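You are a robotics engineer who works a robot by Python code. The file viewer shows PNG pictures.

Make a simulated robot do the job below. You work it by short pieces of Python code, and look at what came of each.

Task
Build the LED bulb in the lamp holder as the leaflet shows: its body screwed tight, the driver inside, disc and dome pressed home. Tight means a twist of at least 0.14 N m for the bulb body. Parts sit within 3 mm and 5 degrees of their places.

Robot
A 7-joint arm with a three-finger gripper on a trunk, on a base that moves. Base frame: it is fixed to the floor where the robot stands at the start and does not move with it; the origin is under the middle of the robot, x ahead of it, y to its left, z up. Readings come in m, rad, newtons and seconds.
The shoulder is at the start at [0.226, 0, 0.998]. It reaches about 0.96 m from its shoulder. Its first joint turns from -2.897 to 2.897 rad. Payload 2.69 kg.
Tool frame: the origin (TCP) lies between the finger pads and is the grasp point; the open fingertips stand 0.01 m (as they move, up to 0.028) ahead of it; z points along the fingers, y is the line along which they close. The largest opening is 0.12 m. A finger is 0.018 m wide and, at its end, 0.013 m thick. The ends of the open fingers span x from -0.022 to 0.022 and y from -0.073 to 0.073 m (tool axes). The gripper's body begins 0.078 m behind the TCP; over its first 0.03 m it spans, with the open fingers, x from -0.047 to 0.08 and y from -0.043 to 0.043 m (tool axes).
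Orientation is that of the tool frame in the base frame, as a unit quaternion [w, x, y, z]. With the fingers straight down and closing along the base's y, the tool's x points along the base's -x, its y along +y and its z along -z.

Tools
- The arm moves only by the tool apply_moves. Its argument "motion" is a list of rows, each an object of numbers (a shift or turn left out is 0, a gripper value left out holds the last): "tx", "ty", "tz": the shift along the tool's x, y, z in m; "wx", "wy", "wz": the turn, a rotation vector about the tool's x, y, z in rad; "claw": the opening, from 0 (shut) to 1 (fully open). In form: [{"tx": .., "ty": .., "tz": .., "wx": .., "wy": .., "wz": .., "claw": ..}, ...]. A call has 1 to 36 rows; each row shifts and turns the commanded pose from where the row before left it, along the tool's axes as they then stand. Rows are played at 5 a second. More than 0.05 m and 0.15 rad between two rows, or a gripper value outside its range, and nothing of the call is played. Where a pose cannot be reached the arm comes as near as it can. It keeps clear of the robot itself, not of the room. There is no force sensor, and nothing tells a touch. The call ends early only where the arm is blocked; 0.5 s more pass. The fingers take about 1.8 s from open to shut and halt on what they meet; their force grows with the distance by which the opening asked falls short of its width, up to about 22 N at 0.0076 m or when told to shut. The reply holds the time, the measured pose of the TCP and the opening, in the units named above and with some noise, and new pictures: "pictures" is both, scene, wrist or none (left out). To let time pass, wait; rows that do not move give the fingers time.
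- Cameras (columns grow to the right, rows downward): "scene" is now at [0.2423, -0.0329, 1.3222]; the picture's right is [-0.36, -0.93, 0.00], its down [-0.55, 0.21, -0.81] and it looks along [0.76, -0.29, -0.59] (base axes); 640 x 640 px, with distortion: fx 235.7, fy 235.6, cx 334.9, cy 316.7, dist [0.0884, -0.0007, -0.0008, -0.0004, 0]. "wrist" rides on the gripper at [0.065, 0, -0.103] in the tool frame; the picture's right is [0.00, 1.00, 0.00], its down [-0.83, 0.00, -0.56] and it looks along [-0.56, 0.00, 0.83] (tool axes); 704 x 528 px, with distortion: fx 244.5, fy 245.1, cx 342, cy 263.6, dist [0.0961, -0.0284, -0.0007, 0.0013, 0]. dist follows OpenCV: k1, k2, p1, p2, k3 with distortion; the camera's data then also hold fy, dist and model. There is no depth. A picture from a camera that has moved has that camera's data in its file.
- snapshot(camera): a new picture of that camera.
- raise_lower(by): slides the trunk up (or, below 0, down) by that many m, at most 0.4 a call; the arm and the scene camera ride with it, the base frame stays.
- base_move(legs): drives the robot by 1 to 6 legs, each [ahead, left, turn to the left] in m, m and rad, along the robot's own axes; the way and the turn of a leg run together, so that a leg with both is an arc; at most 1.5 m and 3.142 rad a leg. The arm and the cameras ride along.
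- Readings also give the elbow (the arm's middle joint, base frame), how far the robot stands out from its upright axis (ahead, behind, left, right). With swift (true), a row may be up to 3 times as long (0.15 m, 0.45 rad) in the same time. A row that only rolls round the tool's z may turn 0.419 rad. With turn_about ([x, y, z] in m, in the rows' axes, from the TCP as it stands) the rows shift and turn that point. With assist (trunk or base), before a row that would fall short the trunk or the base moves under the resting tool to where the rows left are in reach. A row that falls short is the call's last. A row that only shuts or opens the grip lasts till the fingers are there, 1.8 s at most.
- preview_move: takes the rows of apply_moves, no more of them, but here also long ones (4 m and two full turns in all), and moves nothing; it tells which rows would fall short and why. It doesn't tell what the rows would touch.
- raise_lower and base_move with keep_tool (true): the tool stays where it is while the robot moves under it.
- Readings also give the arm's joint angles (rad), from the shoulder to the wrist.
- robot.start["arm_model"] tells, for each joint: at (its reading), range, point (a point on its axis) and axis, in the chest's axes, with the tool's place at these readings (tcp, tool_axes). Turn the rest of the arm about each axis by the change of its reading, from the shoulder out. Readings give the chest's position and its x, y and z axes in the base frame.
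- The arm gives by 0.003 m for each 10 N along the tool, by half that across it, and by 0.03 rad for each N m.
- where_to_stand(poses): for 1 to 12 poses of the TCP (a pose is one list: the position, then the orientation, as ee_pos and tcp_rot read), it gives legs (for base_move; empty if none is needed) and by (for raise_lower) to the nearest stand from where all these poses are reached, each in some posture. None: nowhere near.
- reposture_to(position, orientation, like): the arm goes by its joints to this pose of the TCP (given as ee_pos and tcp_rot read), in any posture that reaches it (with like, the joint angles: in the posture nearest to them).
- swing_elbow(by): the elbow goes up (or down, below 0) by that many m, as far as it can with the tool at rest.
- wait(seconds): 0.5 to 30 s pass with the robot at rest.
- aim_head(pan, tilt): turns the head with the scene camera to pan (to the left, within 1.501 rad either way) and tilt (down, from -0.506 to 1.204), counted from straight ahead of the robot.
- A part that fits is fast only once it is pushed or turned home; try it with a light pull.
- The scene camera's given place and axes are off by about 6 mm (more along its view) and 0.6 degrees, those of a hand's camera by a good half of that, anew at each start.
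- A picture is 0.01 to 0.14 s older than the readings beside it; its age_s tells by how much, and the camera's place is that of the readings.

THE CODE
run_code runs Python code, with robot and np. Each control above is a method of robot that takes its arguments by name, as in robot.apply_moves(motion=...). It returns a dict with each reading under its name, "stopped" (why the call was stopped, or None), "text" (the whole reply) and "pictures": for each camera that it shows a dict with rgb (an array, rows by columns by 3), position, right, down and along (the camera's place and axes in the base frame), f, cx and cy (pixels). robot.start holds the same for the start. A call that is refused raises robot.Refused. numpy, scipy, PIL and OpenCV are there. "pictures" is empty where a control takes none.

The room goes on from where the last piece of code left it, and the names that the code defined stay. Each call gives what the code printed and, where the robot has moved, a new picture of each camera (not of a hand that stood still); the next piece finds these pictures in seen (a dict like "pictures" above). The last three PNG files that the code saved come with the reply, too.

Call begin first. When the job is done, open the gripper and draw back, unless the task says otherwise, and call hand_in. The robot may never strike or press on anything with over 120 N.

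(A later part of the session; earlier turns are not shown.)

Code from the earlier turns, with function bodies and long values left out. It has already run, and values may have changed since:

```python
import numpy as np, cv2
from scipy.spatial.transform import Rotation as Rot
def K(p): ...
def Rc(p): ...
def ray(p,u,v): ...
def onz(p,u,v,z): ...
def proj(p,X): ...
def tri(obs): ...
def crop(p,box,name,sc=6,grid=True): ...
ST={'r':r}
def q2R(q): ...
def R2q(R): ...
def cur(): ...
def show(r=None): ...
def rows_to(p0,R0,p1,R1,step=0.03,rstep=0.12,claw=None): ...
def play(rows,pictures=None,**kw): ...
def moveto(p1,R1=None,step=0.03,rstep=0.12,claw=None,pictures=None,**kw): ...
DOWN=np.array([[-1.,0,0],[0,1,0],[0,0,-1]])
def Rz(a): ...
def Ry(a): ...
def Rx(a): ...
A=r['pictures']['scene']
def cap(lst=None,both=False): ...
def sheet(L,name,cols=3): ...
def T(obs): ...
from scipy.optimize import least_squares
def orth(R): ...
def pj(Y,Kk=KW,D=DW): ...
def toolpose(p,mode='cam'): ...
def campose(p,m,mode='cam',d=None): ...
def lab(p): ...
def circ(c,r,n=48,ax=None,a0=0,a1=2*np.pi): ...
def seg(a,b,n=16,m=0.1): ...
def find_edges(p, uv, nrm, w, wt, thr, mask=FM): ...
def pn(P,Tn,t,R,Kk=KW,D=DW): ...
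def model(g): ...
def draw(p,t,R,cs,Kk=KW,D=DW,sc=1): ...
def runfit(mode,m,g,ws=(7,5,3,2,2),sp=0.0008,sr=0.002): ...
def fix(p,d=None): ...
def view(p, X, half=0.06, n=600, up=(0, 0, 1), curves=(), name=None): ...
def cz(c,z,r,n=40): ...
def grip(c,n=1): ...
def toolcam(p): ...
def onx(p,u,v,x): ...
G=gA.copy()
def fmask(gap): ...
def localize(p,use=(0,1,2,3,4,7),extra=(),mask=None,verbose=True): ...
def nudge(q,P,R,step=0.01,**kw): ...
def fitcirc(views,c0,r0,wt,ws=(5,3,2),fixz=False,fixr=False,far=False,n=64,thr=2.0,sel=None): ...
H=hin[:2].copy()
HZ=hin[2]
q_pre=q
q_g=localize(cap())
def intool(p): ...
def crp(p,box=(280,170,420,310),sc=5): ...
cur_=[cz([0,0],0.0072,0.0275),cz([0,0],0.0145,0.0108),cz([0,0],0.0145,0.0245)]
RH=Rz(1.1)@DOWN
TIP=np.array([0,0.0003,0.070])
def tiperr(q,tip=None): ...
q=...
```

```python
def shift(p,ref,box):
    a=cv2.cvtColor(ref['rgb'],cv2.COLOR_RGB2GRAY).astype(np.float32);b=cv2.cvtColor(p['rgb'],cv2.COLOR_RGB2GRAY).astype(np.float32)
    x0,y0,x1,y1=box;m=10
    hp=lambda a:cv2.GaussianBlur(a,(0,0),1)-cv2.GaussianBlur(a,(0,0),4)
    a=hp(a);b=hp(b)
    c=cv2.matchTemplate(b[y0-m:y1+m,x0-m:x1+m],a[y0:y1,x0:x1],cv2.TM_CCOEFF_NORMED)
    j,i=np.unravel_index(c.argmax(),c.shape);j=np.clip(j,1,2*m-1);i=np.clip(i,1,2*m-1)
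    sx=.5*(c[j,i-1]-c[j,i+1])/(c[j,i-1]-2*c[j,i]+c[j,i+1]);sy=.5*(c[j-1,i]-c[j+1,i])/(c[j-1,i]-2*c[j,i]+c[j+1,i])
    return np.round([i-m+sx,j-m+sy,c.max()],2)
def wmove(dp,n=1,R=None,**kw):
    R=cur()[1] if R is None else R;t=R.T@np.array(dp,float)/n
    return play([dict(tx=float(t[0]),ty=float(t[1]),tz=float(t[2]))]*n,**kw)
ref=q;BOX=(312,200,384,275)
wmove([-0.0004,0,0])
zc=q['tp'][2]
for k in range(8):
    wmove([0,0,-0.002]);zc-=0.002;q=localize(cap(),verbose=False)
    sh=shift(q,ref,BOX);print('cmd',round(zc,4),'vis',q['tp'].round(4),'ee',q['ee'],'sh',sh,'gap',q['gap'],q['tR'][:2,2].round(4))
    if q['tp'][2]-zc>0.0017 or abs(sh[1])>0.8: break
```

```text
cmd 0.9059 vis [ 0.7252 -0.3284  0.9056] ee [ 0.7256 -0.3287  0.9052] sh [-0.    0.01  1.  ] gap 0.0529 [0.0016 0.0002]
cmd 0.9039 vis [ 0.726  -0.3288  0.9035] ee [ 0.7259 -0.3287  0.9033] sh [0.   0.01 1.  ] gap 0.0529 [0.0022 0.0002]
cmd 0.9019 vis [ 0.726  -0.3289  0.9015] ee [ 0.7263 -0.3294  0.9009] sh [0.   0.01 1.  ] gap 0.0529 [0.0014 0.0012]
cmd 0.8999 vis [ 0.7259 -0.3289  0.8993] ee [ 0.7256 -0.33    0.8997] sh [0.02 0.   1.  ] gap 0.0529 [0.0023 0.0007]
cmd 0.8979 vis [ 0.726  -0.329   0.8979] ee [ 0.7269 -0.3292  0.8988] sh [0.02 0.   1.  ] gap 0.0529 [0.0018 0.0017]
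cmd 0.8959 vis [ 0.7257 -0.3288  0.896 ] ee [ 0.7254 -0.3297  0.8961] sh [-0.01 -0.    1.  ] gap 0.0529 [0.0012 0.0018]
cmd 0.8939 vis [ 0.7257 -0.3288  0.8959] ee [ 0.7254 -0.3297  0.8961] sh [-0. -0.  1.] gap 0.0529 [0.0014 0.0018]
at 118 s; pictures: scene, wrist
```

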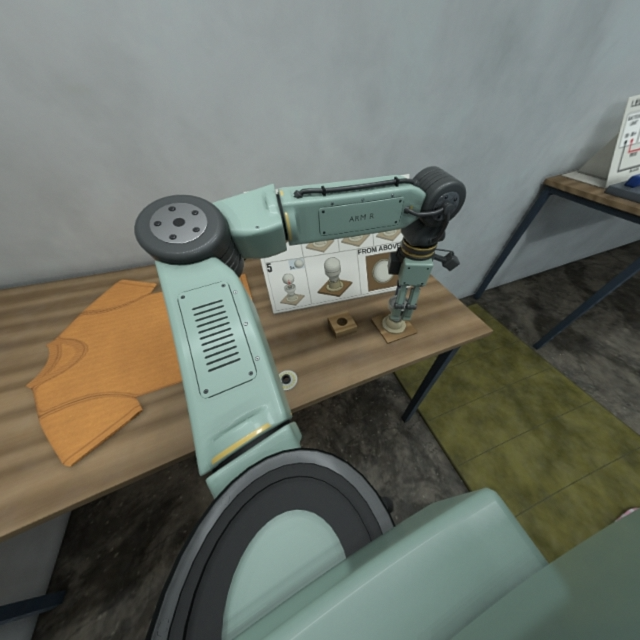

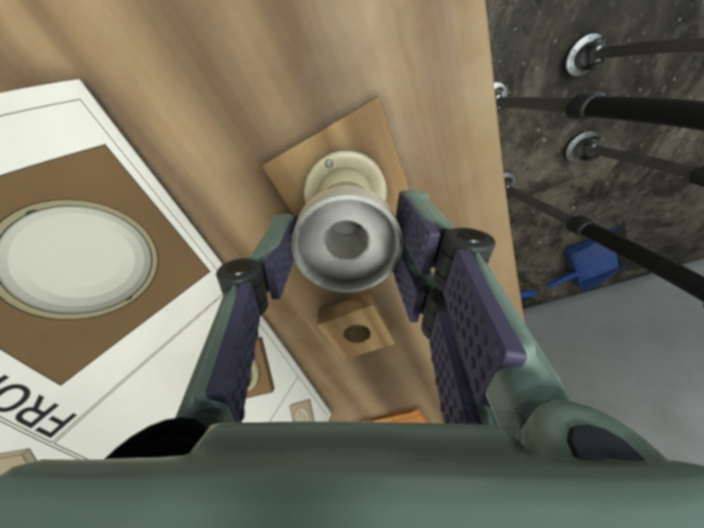

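```python
yaw=1.1
def turn(a,pitch=0.0,st=0.2):
    n=int(np.ceil(abs(a)/st));return play([dict(wz=a/n,tz=pitch*a/n/(2*np.pi))]*n)
def yawof(q): return np.arctan2(-q['tR'][1,0],-q['tR'][0,0])
def rep(q): print('cmd',round(zc,4),'vis',q['tp'].round(4),'ee',q['ee'],'yaw',yawof(q).round(3),'q7',q['q'][6],'sh',shift(q,ref,BOX),'gap',q['gap'],q['tR'][:2,2].round(4))
L=[]
for k in range(3):
    turn(0.7);q=localize(cap(both=True),verbose=False);rep(q);L.append(q)
sheet([view(p['scene'],[*H,0.85],0.06,600) for p in L],'a.png',3)
```

```text
cmd 0.8939 vis [ 0.7256 -0.329   0.8959] ee [ 0.7251 -0.3296  0.8957] yaw 0.404 q7 -2.147 sh [-0.44  0.13  0.85] gap 0.0529 [0.0024 0.0012]
cmd 0.8939 vis [ 0.7252 -0.3291  0.8952] ee [ 0.7259 -0.3277  0.8947] yaw -0.297 q7 -1.459 sh [-0.48  0.07  0.8 ] gap 0.0529 [0.003  0.0006]
cmd 0.8939 vis [ 0.725  -0.3291  0.8945] ee [ 0.726  -0.3274  0.8943] yaw -0.997 q7 -0.761 sh [-0.79  0.24  0.8 ] gap 0.0529 [0.0014 0.0002]
at 122 s; pictures: scene, wrist, a.png
```

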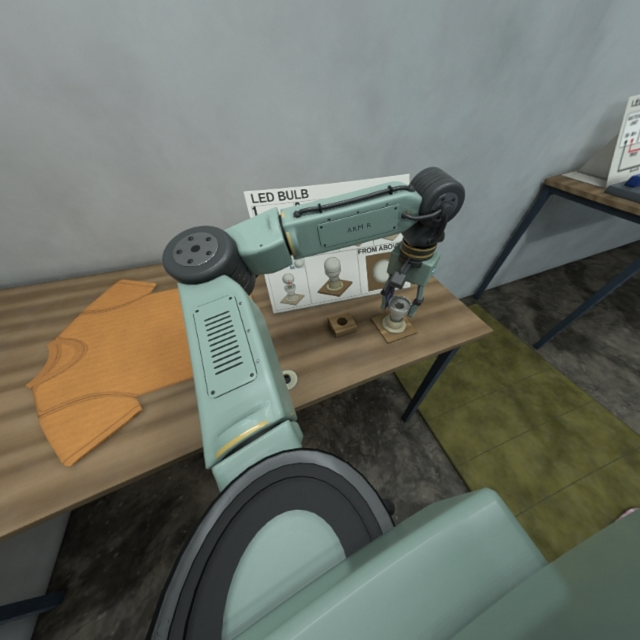

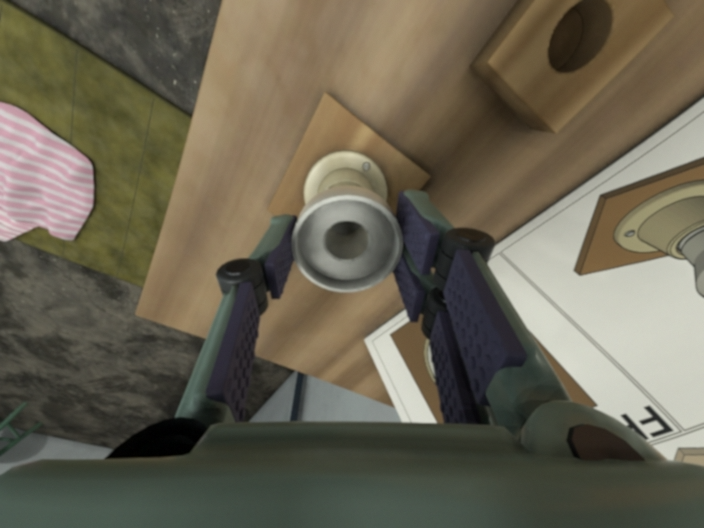

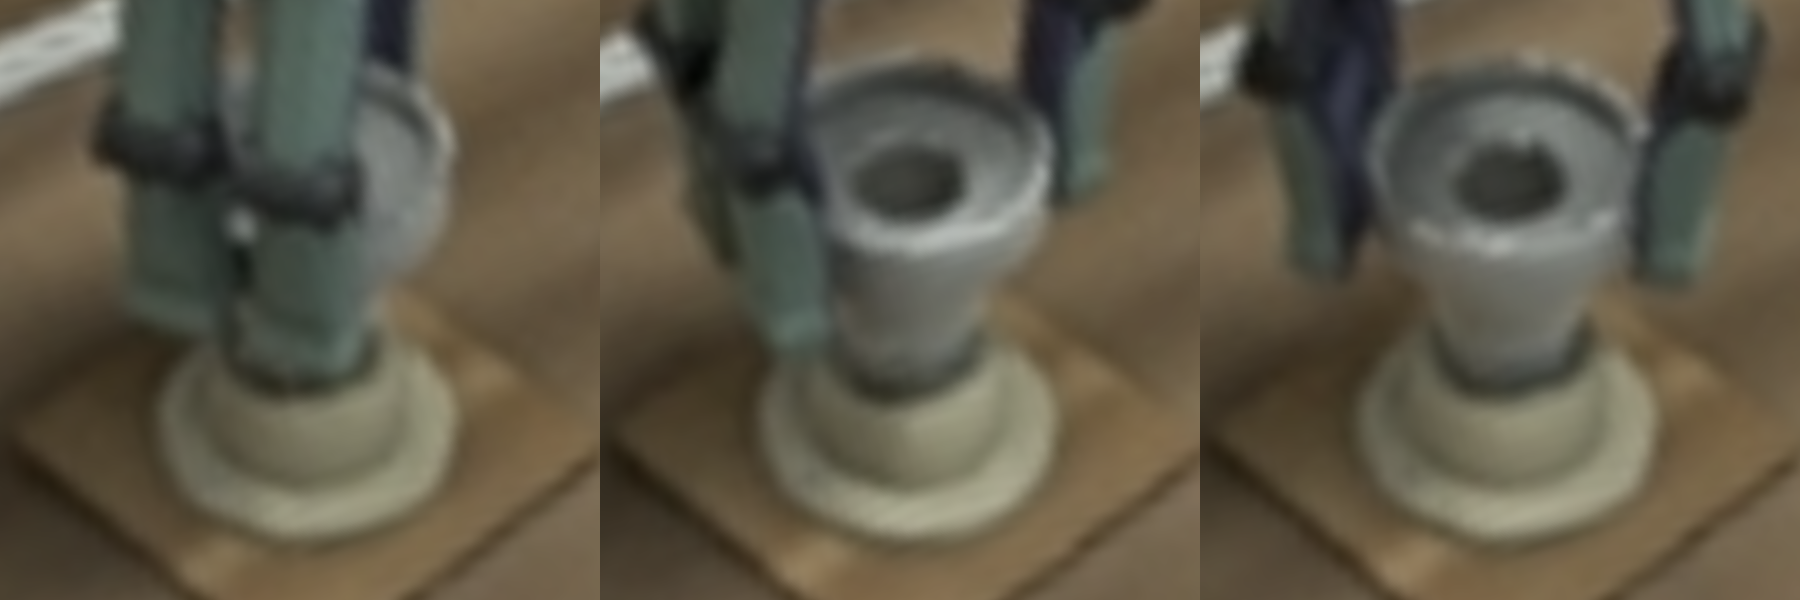

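```python
yaw=-1.0
print(grip(0.417,2))
def step(a,pitch=0.0036):
    global yaw,zc,q
    turn(a,pitch);yaw-=a;zc-=pitch*a/2/np.pi;q=localize(cap(),verbose=False)
    lag=(yawof(q)-yaw+np.pi)%(2*np.pi)-np.pi
    print('yaw',round(yaw,2),'lag',round(lag,4),'zc',round(zc,4),'vis',q['tp'].round(4),'ee',q['ee'],'q7',q['q'][6],'gap',q['gap'],q['tR'][:2,2].round(4))
    return lag
for k in range(8):
    lag=step(0.44)
    if lag>0.012 or q['tp'][2]-zc>0.002: break
```

```text
0.0529
yaw -1.44 lag 0.0004 zc 0.8936 vis [ 0.7248 -0.329   0.8941] ee [ 0.7265 -0.3287  0.8943] q7 -0.325 gap 0.0529 [0.0003 0.0013]
yaw -1.88 lag 0.0037 zc 0.8934 vis [ 0.7247 -0.329   0.8943] ee [ 0.7267 -0.3287  0.894 ] q7 0.12 gap 0.0529 [0.0035 0.0062]
yaw -2.32 lag 0.0022 zc 0.8931 vis [ 0.7249 -0.3286  0.8943] ee [ 0.7268 -0.3286  0.8922] q7 0.552 gap 0.0529 [0.0053 0.005 ]
yaw -2.76 lag 0.0052 zc 0.8929 vis [ 0.7251 -0.3288  0.8941] ee [ 0.7268 -0.3287  0.8919] q7 0.995 gap 0.0529 [0.0082 0.0063]
yaw -3.2 lag 0.0017 zc 0.8926 vis [ 0.7245 -0.3287  0.8931] ee [ 0.7265 -0.3292  0.8928] q7 1.429 gap 0.0529 [0.0051 0.0055]
yaw -3.64 lag 0.0015 zc 0.8924 vis [ 0.7247 -0.3285  0.8928] ee [ 0.7265 -0.3293  0.8925] q7 1.873 gap 0.0529 [0.0086 0.0019]
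yaw -4.08 lag -0.0001 zc 0.8921 vis [ 0.725  -0.3287  0.8922] ee [ 0.7259 -0.33    0.8924] q7 2.323 gap 0.0529 [0.0066 0.002 ]
yaw -4.52 lag 0.0019 zc 0.8919 vis [ 0.7255 -0.3287  0.8927] ee [ 0.7258 -0.3301  0.8921] q7 2.756 gap 0.0529 [0.0069 0.0008]
at 133 s; pictures: scene, wrist
```

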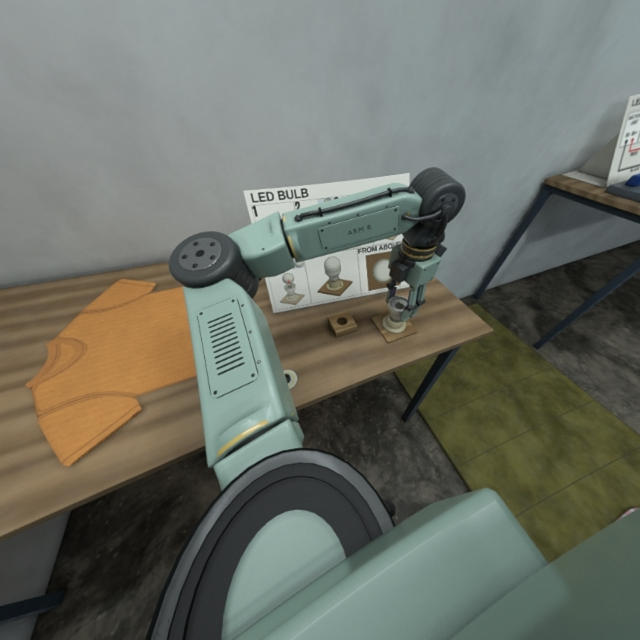

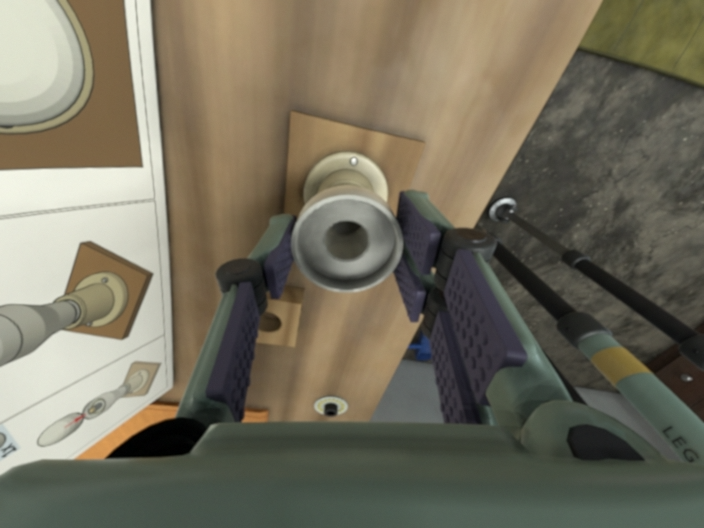

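```python
def rewind(ytarget=1.1):
    global yaw,q
    grip(0.68);V=[]
    n=3;a=(yaw-ytarget)/n
    for k in range(n):
        turn(a,0,0.3);yaw-=a;q=localize(cap(),verbose=False);V.append(q)
    return V
V=rewind();show()
b=fitcirc(V,[*H,0.885],0.0274,(0,.7,1.5),far=True,fixr=True)
print(q['tp'],yawof(q),q['tR'][:2,2])
sheet([view(p,b[:3],0.04,500,curves=[cz(b,b[2],b[3])]) for p in V],'a.png',3)
```

```text
t 140.3 pos [ 0.726  -0.3306  0.8905] z [-0.001  0.002 -1.   ] x [-0.449 -0.894 -0.001] gap 0.0812 q [-0.183, 1.951, 1.504, 1.881, -1.955, -1.518, -2.8] stop None
 circ [ 0.7254 -0.3288  0.8855  0.0274] n 108 rms 0.85
[ 0.72591179 -0.32944747  0.89120656] 1.1062279436890194 [-0.00138715  0.00388738]
at 140 s; pictures: scene, wrist, a.png
```

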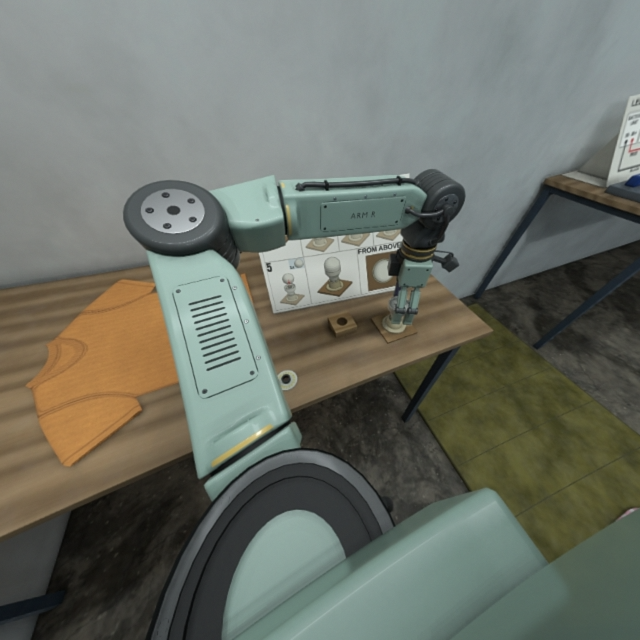

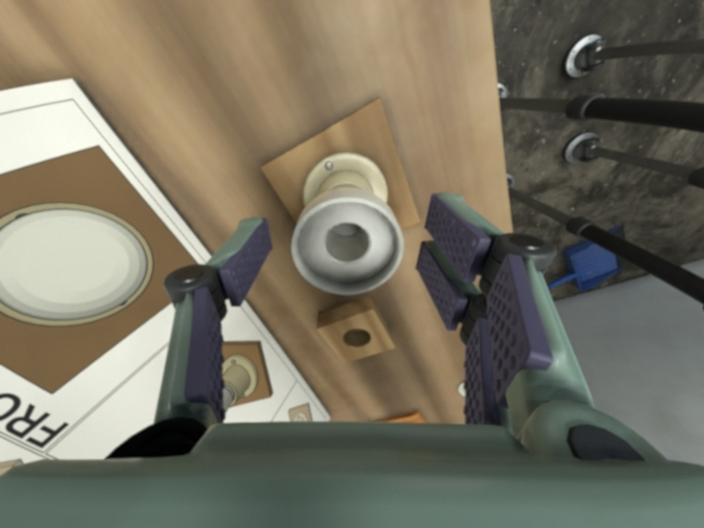

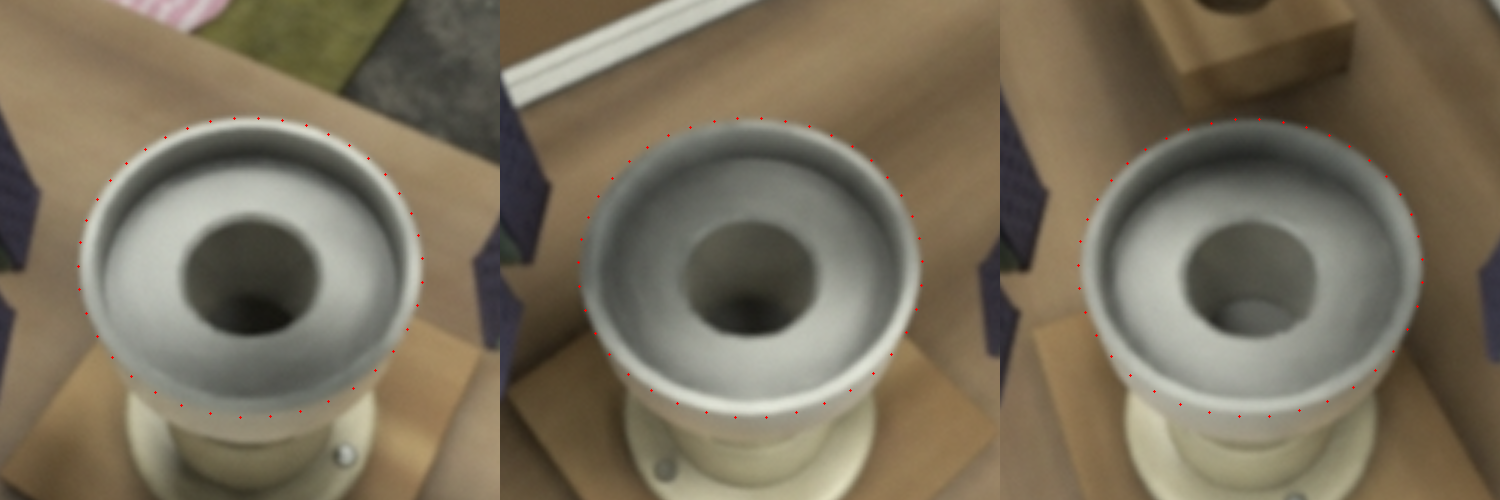

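```python
wmove([-0.0004,0.0004,0]);q=localize(cap(),verbose=False);zc=q['tp'][2];yaw=1.1;print(q['tp'],yawof(q))
grip(0.49);print(grip(0.417,2))
for k in range(14):
    lag=step(0.4)
    if lag>0.013 or q['tp'][2]-zc>0.002: break
```

```text
[ 0.72490702 -0.32893175  0.89121475] 1.1032155213613002
0.0525
yaw 0.7 lag 0.0027 zc 0.891 vis [ 0.7251 -0.3292  0.891 ] ee [ 0.7256 -0.3306  0.8902] q7 -2.419 gap 0.0525 [0.0011 0.0016]
yaw 0.3 lag 0.0006 zc 0.8908 vis [ 0.725 -0.329  0.891] ee [ 0.7254 -0.3302  0.89  ] q7 -2.032 gap 0.0525 [0.0013 0.0017]
yaw -0.1 lag -0.0009 zc 0.8905 vis [ 0.7248 -0.3288  0.8907] ee [ 0.725  -0.33    0.8898] q7 -1.642 gap 0.0525 [0.002  0.0006]
yaw -0.5 lag -0.001 zc 0.8903 vis [ 0.7248 -0.3288  0.8906] ee [ 0.725  -0.3296  0.8896] q7 -1.253 gap 0.0525 [0.0014 0.0022]
yaw -0.9 lag 0.0034 zc 0.8901 vis [ 0.725  -0.3289  0.8903] ee [ 0.7253 -0.3295  0.8893] q7 -0.864 gap 0.0525 [0.0036 0.0057]
yaw -1.3 lag -0.0015 zc 0.8898 vis [ 0.7248 -0.3288  0.8897] ee [ 0.7259 -0.3294  0.8905] q7 -0.468 gap 0.0525 [0.0036 0.0023]
yaw -1.7 lag 0.0067 zc 0.8896 vis [ 0.7247 -0.3286  0.8898] ee [ 0.7262 -0.3294  0.8903] q7 -0.068 gap 0.0525 [0.007  0.0025]
yaw -2.1 lag 0.0014 zc 0.8894 vis [ 0.725  -0.3285  0.8897] ee [ 0.7257 -0.329   0.8896] q7 0.332 gap 0.0525 [ 0.0067 -0.0011]
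yaw -2.5 lag -0.0014 zc 0.8892 vis [ 0.725  -0.3286  0.8898] ee [ 0.7257 -0.3293  0.8892] q7 0.742 gap 0.0525 [0.0054 0.0031]
yaw -2.9 lag -0.0024 zc 0.8889 vis [ 0.7242 -0.3287  0.8887] ee [ 0.7268 -0.3295  0.8889] q7 1.138 gap 0.0527 [ 0.003  -0.0007]
yaw -3.3 lag 0.0031 zc 0.8887 vis [ 0.7239 -0.3285  0.8883] ee [ 0.7267 -0.3296  0.8887] q7 1.536 gap 0.0527 [ 0.0079 -0.0004]
yaw -3.7 lag -0.0004 zc 0.8885 vis [ 0.7241 -0.3283  0.8874] ee [ 0.7267 -0.3297  0.8885] q7 1.934 gap 0.0527 [ 0.0034 -0.0001]
yaw -4.1 lag 0.0018 zc 0.8882 vis [ 0.7252 -0.3285  0.8889] ee [ 0.7259 -0.329   0.8884] q7 2.335 gap 0.0527 [ 0.007  -0.0013]
yaw -4.5 lag -0.0004 zc 0.888 vis [ 0.7254 -0.3281  0.8883] ee [ 0.7259 -0.3287  0.8882] q7 2.735 gap 0.0525 [0.0021 0.0021]
at 159 s; pictures: scene, wrist
```

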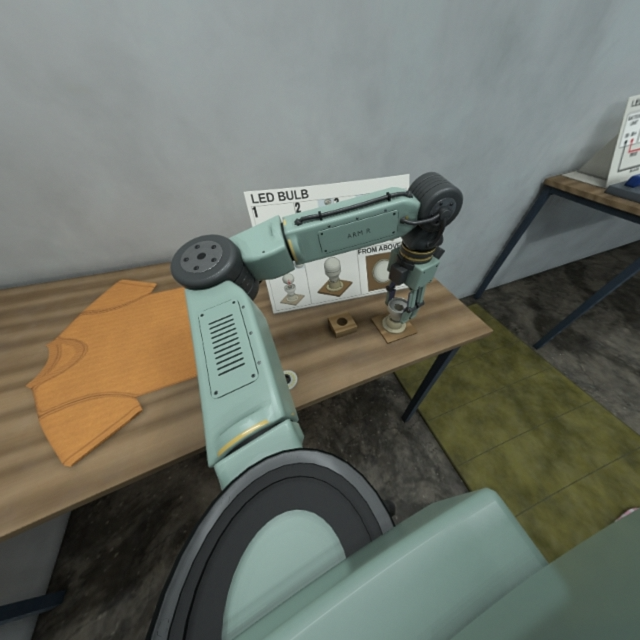

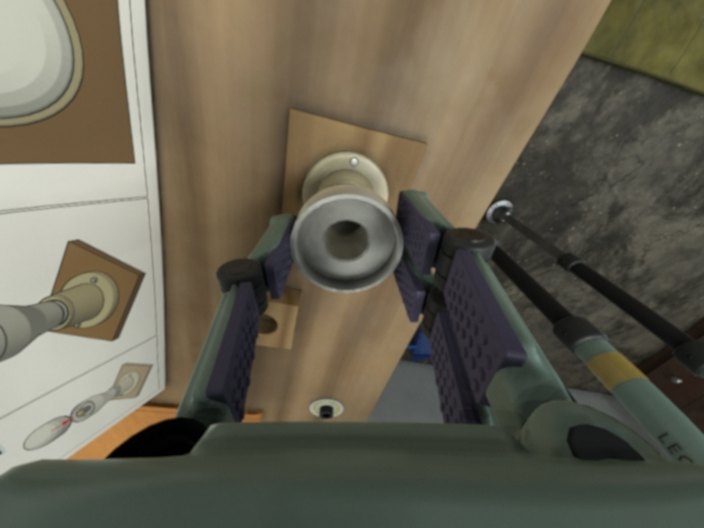

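```python
V=rewind();show()
b=fitcirc(V,[*H,0.882],0.0274,(0,.7,1.5),far=True,fixr=True)
print(q['tp'],yawof(q),q['tR'][:2,2])
```

```text
t 166.6 pos [ 0.7261 -0.3294  0.8884] z [ 0.004  0.    -1.   ] x [-0.453 -0.892 -0.002] gap 0.0814 q [-0.183, 1.918, 1.485, 1.892, -1.923, -1.545, -2.813] stop None
 circ [ 0.7253 -0.3289  0.8821  0.0274] n 108 rms 0.77
[ 0.72517078 -0.32879821  0.88855931] 1.1020261100026194 [0.00427605 0.00415302]
at 167 s; pictures: scene, wrist
```

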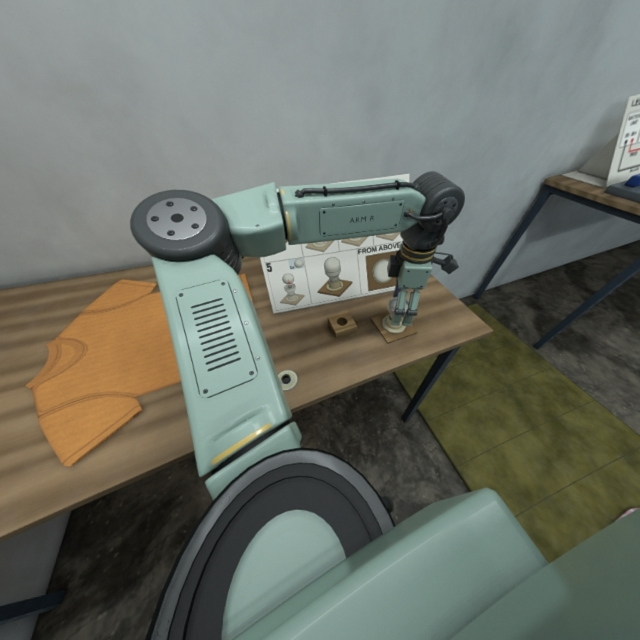

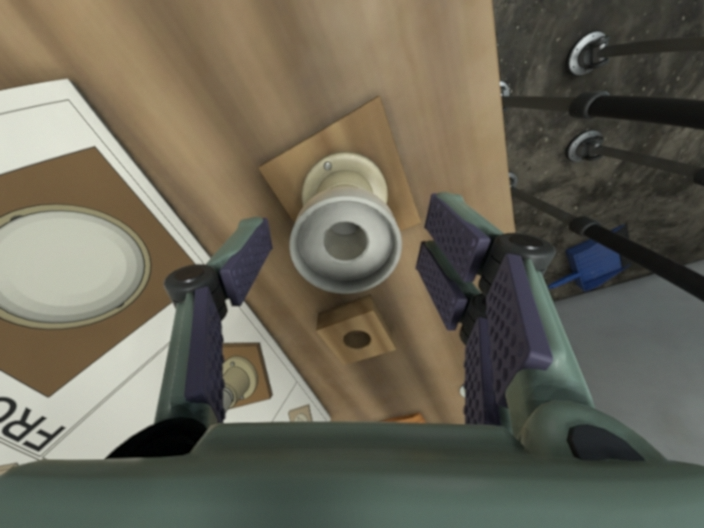

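```python
zc=q['tp'][2];yaw=1.1
grip(0.49);print(grip(0.417,2))
for k in range(14):
    lag=step(0.4)
    if lag>0.012 or q['tp'][2]-zc>0.0015: break
```

```text
0.0529
yaw 0.7 lag 0.0025 zc 0.8883 vis [ 0.7258 -0.329   0.8885] ee [ 0.7254 -0.3308  0.888 ] q7 -2.428 gap 0.0529 [0.0025 0.0002]
yaw 0.3 lag 0.0048 zc 0.8881 vis [ 0.7257 -0.3291  0.8882] ee [ 0.7252 -0.3307  0.8877] q7 -2.042 gap 0.0529 [ 0.0027 -0.0016]
yaw -0.1 lag 0.0018 zc 0.8879 vis [ 0.7255 -0.3293  0.8881] ee [ 0.7251 -0.3288  0.8877] q7 -1.649 gap 0.0529 [ 0.0017 -0.0015]
yaw -0.5 lag 0.0032 zc 0.8876 vis [ 0.7252 -0.3293  0.8879] ee [ 0.725  -0.3286  0.8875] q7 -1.262 gap 0.0529 [0.0031 0.0006]
yaw -0.9 lag 0.0008 zc 0.8874 vis [ 0.7249 -0.3291  0.8876] ee [ 0.725  -0.3284  0.8872] q7 -0.866 gap 0.0529 [ 0.0036 -0.0008]
yaw -1.3 lag -0.0055 zc 0.8872 vis [ 0.7247 -0.3292  0.887 ] ee [ 0.7258 -0.3292  0.8876] q7 -0.466 gap 0.0529 [0.0022 0.001 ]
yaw -1.7 lag -0.0045 zc 0.887 vis [ 0.7243 -0.3289  0.8872] ee [ 0.726  -0.3292  0.8874] q7 -0.059 gap 0.0529 [0.0056 0.0032]
yaw -2.1 lag -0.0013 zc 0.8867 vis [ 0.7246 -0.3286  0.8871] ee [ 0.7262 -0.3291  0.8871] q7 0.332 gap 0.0529 [0.0043 0.    ]
yaw -2.5 lag -0.0036 zc 0.8865 vis [ 0.7246 -0.3284  0.8872] ee [ 0.7258 -0.3287  0.8859] q7 0.74 gap 0.0529 [0.0091 0.0024]
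yaw -2.9 lag -0.0065 zc 0.8863 vis [ 0.7243 -0.3284  0.8869] ee [ 0.726  -0.3289  0.8857] q7 1.134 gap 0.0529 [0.0072 0.0031]
yaw -3.3 lag 0.0016 zc 0.886 vis [ 0.7241 -0.3281  0.8858] ee [ 0.7258 -0.329   0.8854] q7 1.534 gap 0.0529 [0.007  0.0041]
yaw -3.7 lag 0.0017 zc 0.8858 vis [ 0.7244 -0.3281  0.8857] ee [ 0.7256 -0.3304  0.8854] q7 1.929 gap 0.0529 [0.0035 0.0012]
yaw -4.1 lag 0.0064 zc 0.8856 vis [ 0.7255 -0.3286  0.8866] ee [ 0.7258 -0.3307  0.8852] q7 2.33 gap 0.0529 [0.0084 0.0048]
yaw -4.5 lag 0.0092 zc 0.8854 vis [ 0.7255 -0.3275  0.8865] ee [ 0.7261 -0.3284  0.8857] q7 2.723 gap 0.0529 [0.0051 0.0049]
at 184 s; pictures: scene, wrist
```

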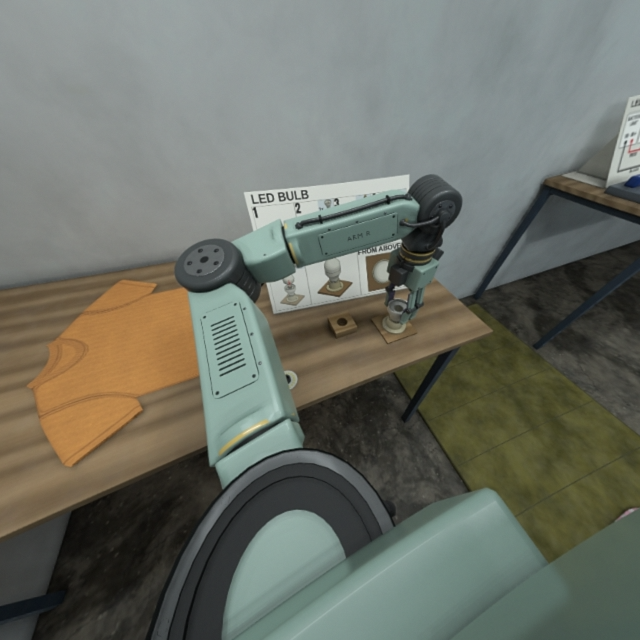

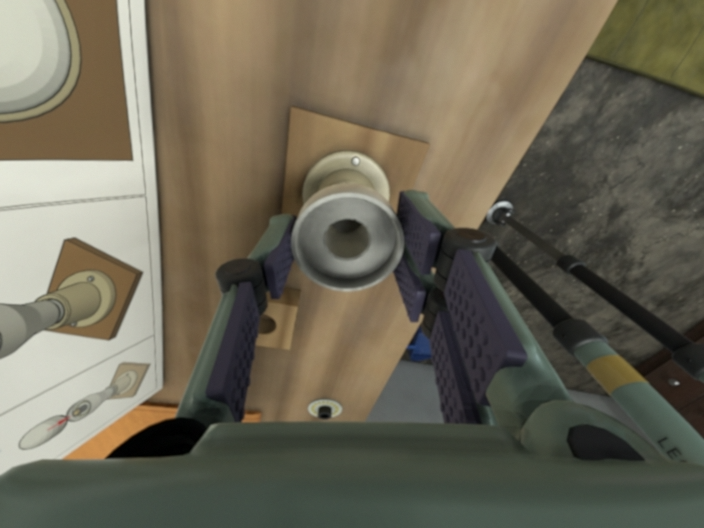

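```python
Q4=G[:12].reshape(4,3);LC=Q4.mean(0);LN=np.linalg.svd(Q4-LC)[2][2]
def world_pts(q,uv):
    out=[]
    for u,v in uv:
        o,d=ray(q,u,v);X=None
        s_=(LC-o)@LN/(d@LN);P=o+s_*d
        if s_>0 and 0.802<P[2]<1.07 and -0.465<P[1]<-0.05: X=P
        elif d[2]<-0.05:
            P=o+d*(0.8-o[2])/d[2]
            if 0.62<P[0]<1.26 and -0.56<P[1]<0.9: X=P
            else: X=o+d*(0-o[2])/d[2]
        else: X=o+2*d
        out.append(X)
    return np.array(out)
def relpose(a,b):
    ga=cv2.cvtColor(a['rgb'],cv2.COLOR_RGB2GRAY);gb=cv2.cvtColor(b['rgb'],cv2.COLOR_RGB2GRAY)
    gb=np.clip(gb*(ga.mean()/gb.mean()),0,255).astype(np.uint8)
    mk=cv2.dilate(fmask(a['gap'])|fmask(b['gap']),np.ones((15,15),np.uint8));cv2.circle(mk,(347,240),70,1,-1)
    mk[:20]=1;mk[:,:20]=1;mk[:,-20:]=1
    pts=cv2.goodFeaturesToTrack(ga,300,0.003,8,mask=(mk==0).astype(np.uint8))
    p2,st,er=cv2.calcOpticalFlowPyrLK(ga,gb,pts,None,winSize=(19,19),maxLevel=3,criteria=(3,50,0.001))
    ok=st[:,0]==1;u1=pts[ok,0].astype(float);u2=p2[ok,0].astype(float);X=world_pts(a,u1)
    def f(d):
        Rd=Rot.from_rotvec(d[3:]).as_matrix();t=a['tp']+d[:3]+Rd@(a['position']-a['tp']);R=Rd@Rc(a)
        return ((pj((X-t)@R)-u2)/0.15).ravel()
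    so=least_squares(f,np.zeros(6),loss='cauchy',x_scale=0.001)
    print(' rel mm',(so.x[:3]*1000).round(2),'mrad',(so.x[3:]*1000).round(2),'n',len(X),'med',np.median(np.abs(so.fun)).round(2))
    return so.x
qa=q
grip(0.52,2);qb=localize(cap(),verbose=False)
d=relpose(qa,qb);print('torque',-d[5]/0.03,qa['q'],qb['q'])
V=rewind();show()
b=fitcirc(V,[*H,0.880],0.0274,(0,.7,1.5),far=True,fixr=True)
```

```text
rel mm [-0.55 -1.14  0.06] mrad [ 0.22  0.02 -8.91] n 271 med 0.69
torque 0.29691639460807856 [-0.148, 1.691, 1.337, 1.894, -1.759, -1.758, 2.723] [-0.145, 1.689, 1.337, 1.892, -1.758, -1.758, 2.73]
t 192.9 pos [ 0.725  -0.3289  0.8854] z [ 0.002  0.004 -1.   ] x [-0.455 -0.89  -0.004] gap 0.0813 q [-0.182, 1.901, 1.484, 1.894, -1.908, -1.55, -2.817] stop None
 circ [ 0.7251 -0.329   0.8797  0.0274] n 108 rms 0.88
at 193 s; pictures: scene, wrist
```

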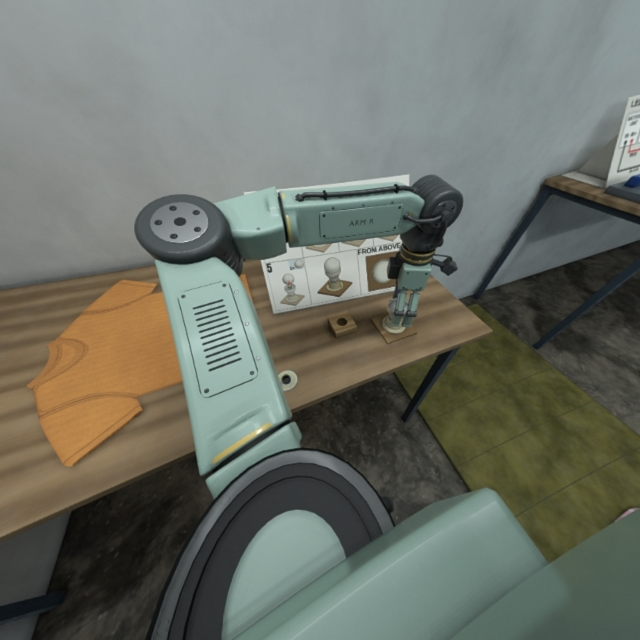

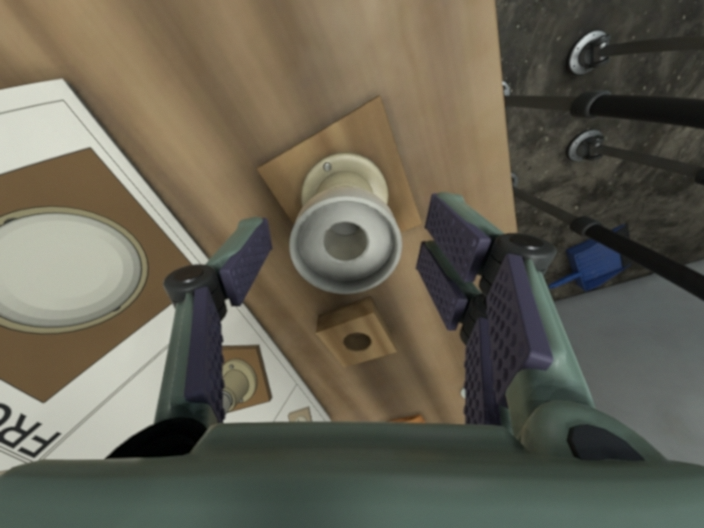

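```python
b_prev=b.copy();q0=q;zc=q['tp'][2];yaw=1.1
grip(0.49);print(grip(0.417,2));q1=localize(cap(),verbose=False);relpose(q0,q1)
for k in range(3): lag=step(0.3,0)
qa=q
grip(0.52,2);qb=localize(cap(),verbose=False)
d=relpose(qa,qb);print('torque',-d[5]/0.03,qa['q'],qb['q'])
grip(0.68);turn(-0.9);yaw=1.1;q=localize(cap(),verbose=False)
fitcirc([q0],[*H,0.880],0.0274,(0,.7,1.5),far=True,fixr=True);fitcirc([q],[*H,0.880],0.0274,(0,.7,1.5),far=True,fixr=True)
print(shift(q,q0,BOX));relpose(q0,q)
```

```text
0.0528
 rel mm [ 0.52 -0.25  0.01] mrad [-0.38 -0.88 -0.41] n 285 med 0.79
yaw 0.8 lag 0.0052 zc 0.8857 vis [ 0.726  -0.3287  0.8855] ee [ 0.7255 -0.3289  0.8855] q7 -2.534 gap 0.0528 [0.0031 0.0009]
yaw 0.5 lag 0.003 zc 0.8857 vis [ 0.7246 -0.3296  0.8854] ee [ 0.7249 -0.3302  0.8853] q7 -2.239 gap 0.0528 [-0.0018 -0.0003]
yaw 0.2 lag 0.0083 zc 0.8857 vis [ 0.7261 -0.3292  0.8856] ee [ 0.7258 -0.3298  0.8858] q7 -1.951 gap 0.0528 [ 0.0025 -0.0011]
 rel mm [-1.    0.32 -0.11] mrad [ 4.1  -5.19 -5.32] n 177 med 2.71
torque 0.17729928718839355 [-0.173, 1.808, 1.419, 1.895, -1.841, -1.635, -1.951] [-0.173, 1.81, 1.419, 1.899, -1.84, -1.635, -1.951]
 circ [ 0.7259 -0.328   0.879   0.0274] n 36 rms 0.38
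 circ [ 0.7259 -0.3282  0.8792  0.0274] n 36 rms 0.42
[-0.1   0.2   0.99]
 rel mm [-0.08 -0.2   0.3 ] mrad [-0.01  0.34  3.06] n 291 med 0.64
at 203 s; pictures: scene, wrist
```

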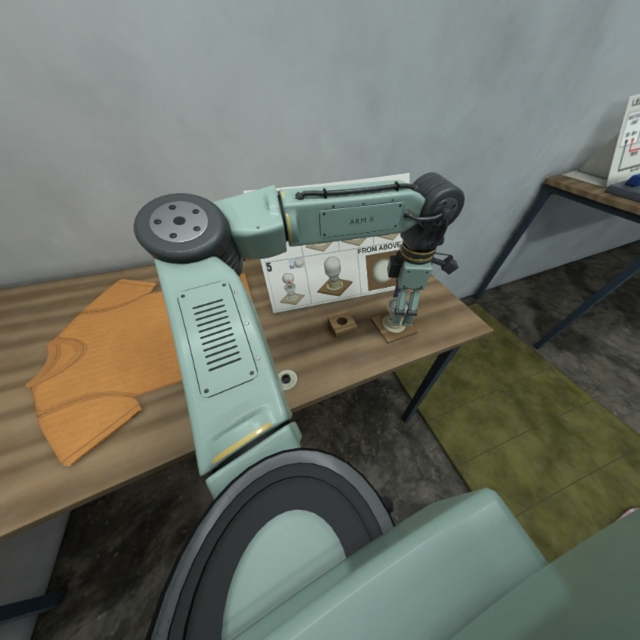

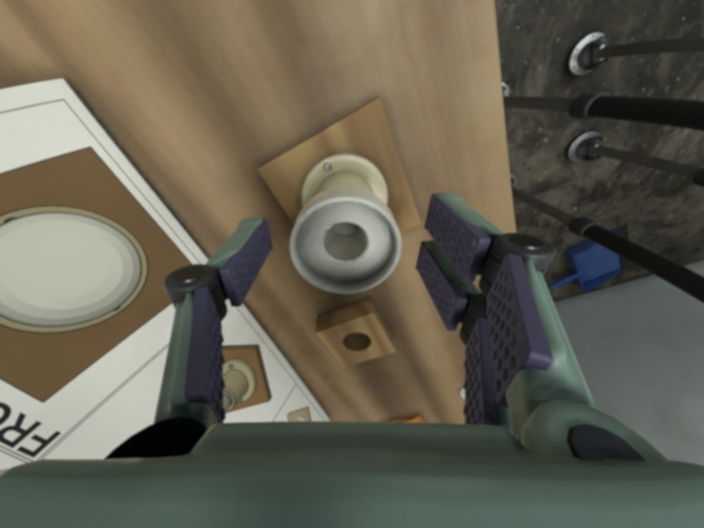

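```python
q0=q;zc=q['tp'][2];yaw=1.1
grip(0.49);print(grip(0.40,2));q1=localize(cap(),verbose=False);relpose(q0,q1)
for k in range(3): lag=step(0.15,0)
robot.wait(seconds=0.6);qa=localize(cap(),verbose=False)
grip(0.52,2);robot.wait(seconds=0.6);qb=localize(cap(),verbose=False)
d=relpose(qa,qb);print('torque',-d[5]/0.03,qa['q'],qb['q'],yawof(qa),yawof(qb))
grip(0.68);turn(-0.45);yaw=1.1;q=localize(cap(),verbose=False)
fitcirc([q],[*H,0.880],0.0274,(0,.7,1.5),far=True,fixr=True)
print(shift(q,q0,BOX));relpose(q0,q)
```

```text
0.0531
 rel mm [ 0.55 -0.27  0.14] mrad [-0.5  -0.55 -0.25] n 300 med 0.38
yaw 0.95 lag 0.0126 zc 0.8861 vis [ 0.7259 -0.3285  0.8861] ee [ 0.7252 -0.3298  0.8859] q7 -2.683 gap 0.0528 [ 0.0024 -0.0008]
yaw 0.8 lag 0.0149 zc 0.8861 vis [ 0.7258 -0.3287  0.8856] ee [ 0.725  -0.3298  0.8855] q7 -2.538 gap 0.0528 [ 0.0027 -0.001 ]
yaw 0.65 lag 0.0038 zc 0.8861 vis [ 0.7258 -0.329   0.8857] ee [ 0.725  -0.33    0.8856] q7 -2.384 gap 0.0528 [ 0.0046 -0.003 ]
 rel mm [-0.09 -0.12  0.06] mrad [ 7.99 -3.49 -0.04] n 300 med 0.48
torque 0.0014180850651794197 [-0.18, 1.852, 1.443, 1.895, -1.873, -1.593, -2.386] [-0.175, 1.855, 1.447, 1.894, -1.873, -1.599, -2.386] 0.6539512375996654 0.653823911937701
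 circ [ 0.7258 -0.3282  0.879   0.0274] n 36 rms 0.46
[-0.4   0.35  0.98]
 rel mm [-0.28  0.19 -0.38] mrad [-3.77 -1.99 -3.83] n 300 med 0.41
at 214 s; pictures: scene, wrist
```

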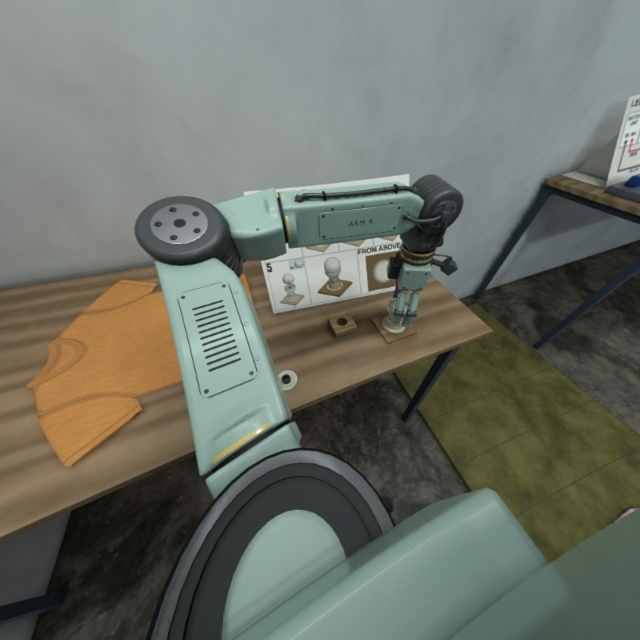

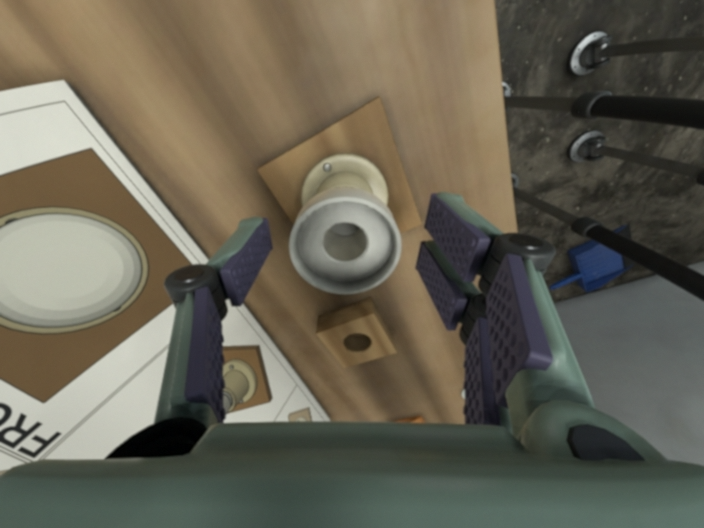

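```python
q0=q
grip(0.52,2);q1=localize(cap(),verbose=False);print('free air grip change');relpose(q0,q1)
print(grip(0.417,2));q2=localize(cap(),verbose=False);print('closed');relpose(q1,q2)
prev=q2;tot=0
for k in range(4):
    turn(0.025);qa=localize(cap(),verbose=False);d=relpose(prev,qa);tot+=0.025+d[5];print('lag',round(tot,4),qa['gap']);prev=qa
grip(0.52,2);qb=localize(cap(),verbose=False)
d=relpose(qa,qb);print('torque',-d[5]/0.03,qa['q'],qb['q'],yawof(qa),yawof(qb))
```

```text
free air grip change
 rel mm [ 0.03  0.03 -0.03] mrad [-0.09  0.02 -0.76] n 298 med 0.29
0.0531
closed
 rel mm [ 0.61 -0.28  0.12] mrad [-1.32 -1.92  0.91] n 300 med 0.72
 rel mm [0.08 0.2  0.09] mrad [  0.97   3.26 -14.24] n 300 med 0.48
lag 0.0108 0.0531
 rel mm [-0.07 -0.19  0.01] mrad [ -1.64  -0.93 -27.22] n 296 med 0.76
lag 0.0085 0.0531
 rel mm [0.3  0.4  0.03] mrad [ -0.51  -0.55 -21.41] n 300 med 0.91
lag 0.0121 0.0531
 rel mm [0.38 0.45 0.04] mrad [  1.    -1.22 -29.77] n 300 med 0.96
lag 0.0074 0.0531
 rel mm [-1.31 -0.58 -0.03] mrad [-0.   -0.02 -8.81] n 300 med 0.8
torque 0.29374752840913937 [-0.185, 1.888, 1.477, 1.901, -1.894, -1.553, -2.728] [-0.183, 1.887, 1.475, 1.902, -1.894, -1.555, -2.723] 1.0064164932819304 0.9976326114472339
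at 221 s; pictures: scene, wrist
```

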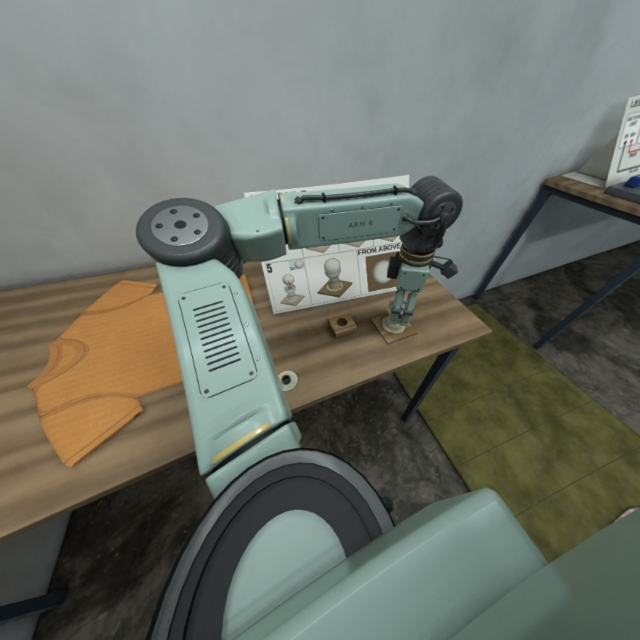

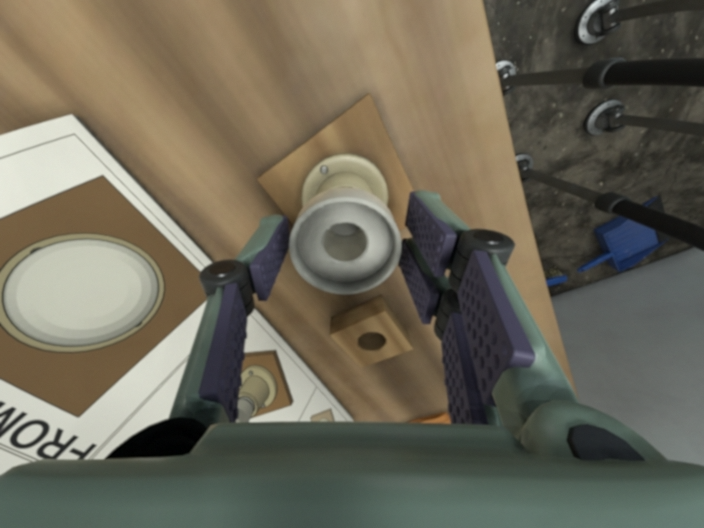

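```python
grip(0.7);wmove([0,0,0.09],4)
moveto([0.70,-0.30,1.0],DOWN);show()
moveto([0.58,0.0,1.03],DOWN);show()
r=robot.aim_head(pan=-0.9,tilt=0.75);ST['r']=r;S4=r['pictures']['scene']
crop(S4,(0,0,640,640),'a.png',2)
print(r['text'])
for nm,uv in [('mat corner',(411,579)),('mat far',(330,425)),('cloth',(238,556)),('cloth2',(232,510)),('cloth3',(315,510)),('cloth4',(245,462)),('box',(398,526))]:
    print(nm,onz(A,*uv,0.0).round(2))
```

```text
t 225.2 pos [ 0.7005 -0.3005  1.0007] z [-0.     0.006 -1.   ] x [-1.    -0.002 -0.   ] gap 0.0848 q [-0.199, 1.881, 1.157, 1.864, -2.002, -1.859, -1.789] stop None
t 227.9 pos [ 5.8100e-01 -1.0000e-04  1.0307e+00] z [ 0.002 -0.004 -1.   ] x [-1.    -0.002 -0.002] gap 0.0848 q [-1.332, 1.857, 0.606, 2.419, -2.527, -1.881, -1.398] stop None
time_s: 229.2
ee_pos: [0.5814, -0.0003, 1.0307]
tcp_rot: [0.0, -0.002, 1.0, -0.001]
finger_gap: 0.0848
joint angles: [-1.328, 1.859, 0.609, 2.417, -2.527, -1.883, -1.401]
elbow: [0.4994, 0.327, 1.1285]
trunk travel left (down, up): [-0.575, 0.038]
robot x, y, heading: [0.1788, 0.0008, 0.007]
stands out: [0.449, 0.306, 0.384, 0.306]
chest position: [0.3044, 0.0019, 0.997]
chest axes: [[1.0, 0.0055, 0.0], [-0.0055, 1.0, 0.0], [0.0, 0.0, 1.0]]
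head pan, tilt: [-0.901, 0.752]
mat corner [-0.55 -0.61  0.  ]
mat far [-0.53 -1.4   0.  ]
cloth [ 0.07 -0.96  0.  ]
cloth2 [ 0.09 -1.14  0.  ]
cloth3 [-0.27 -0.97 -0.  ]
cloth4 [ 0.02 -1.37  0.  ]
box [-0.6  -0.76  0.  ]
at 229 s; pictures: scene, wrist, a.png
```

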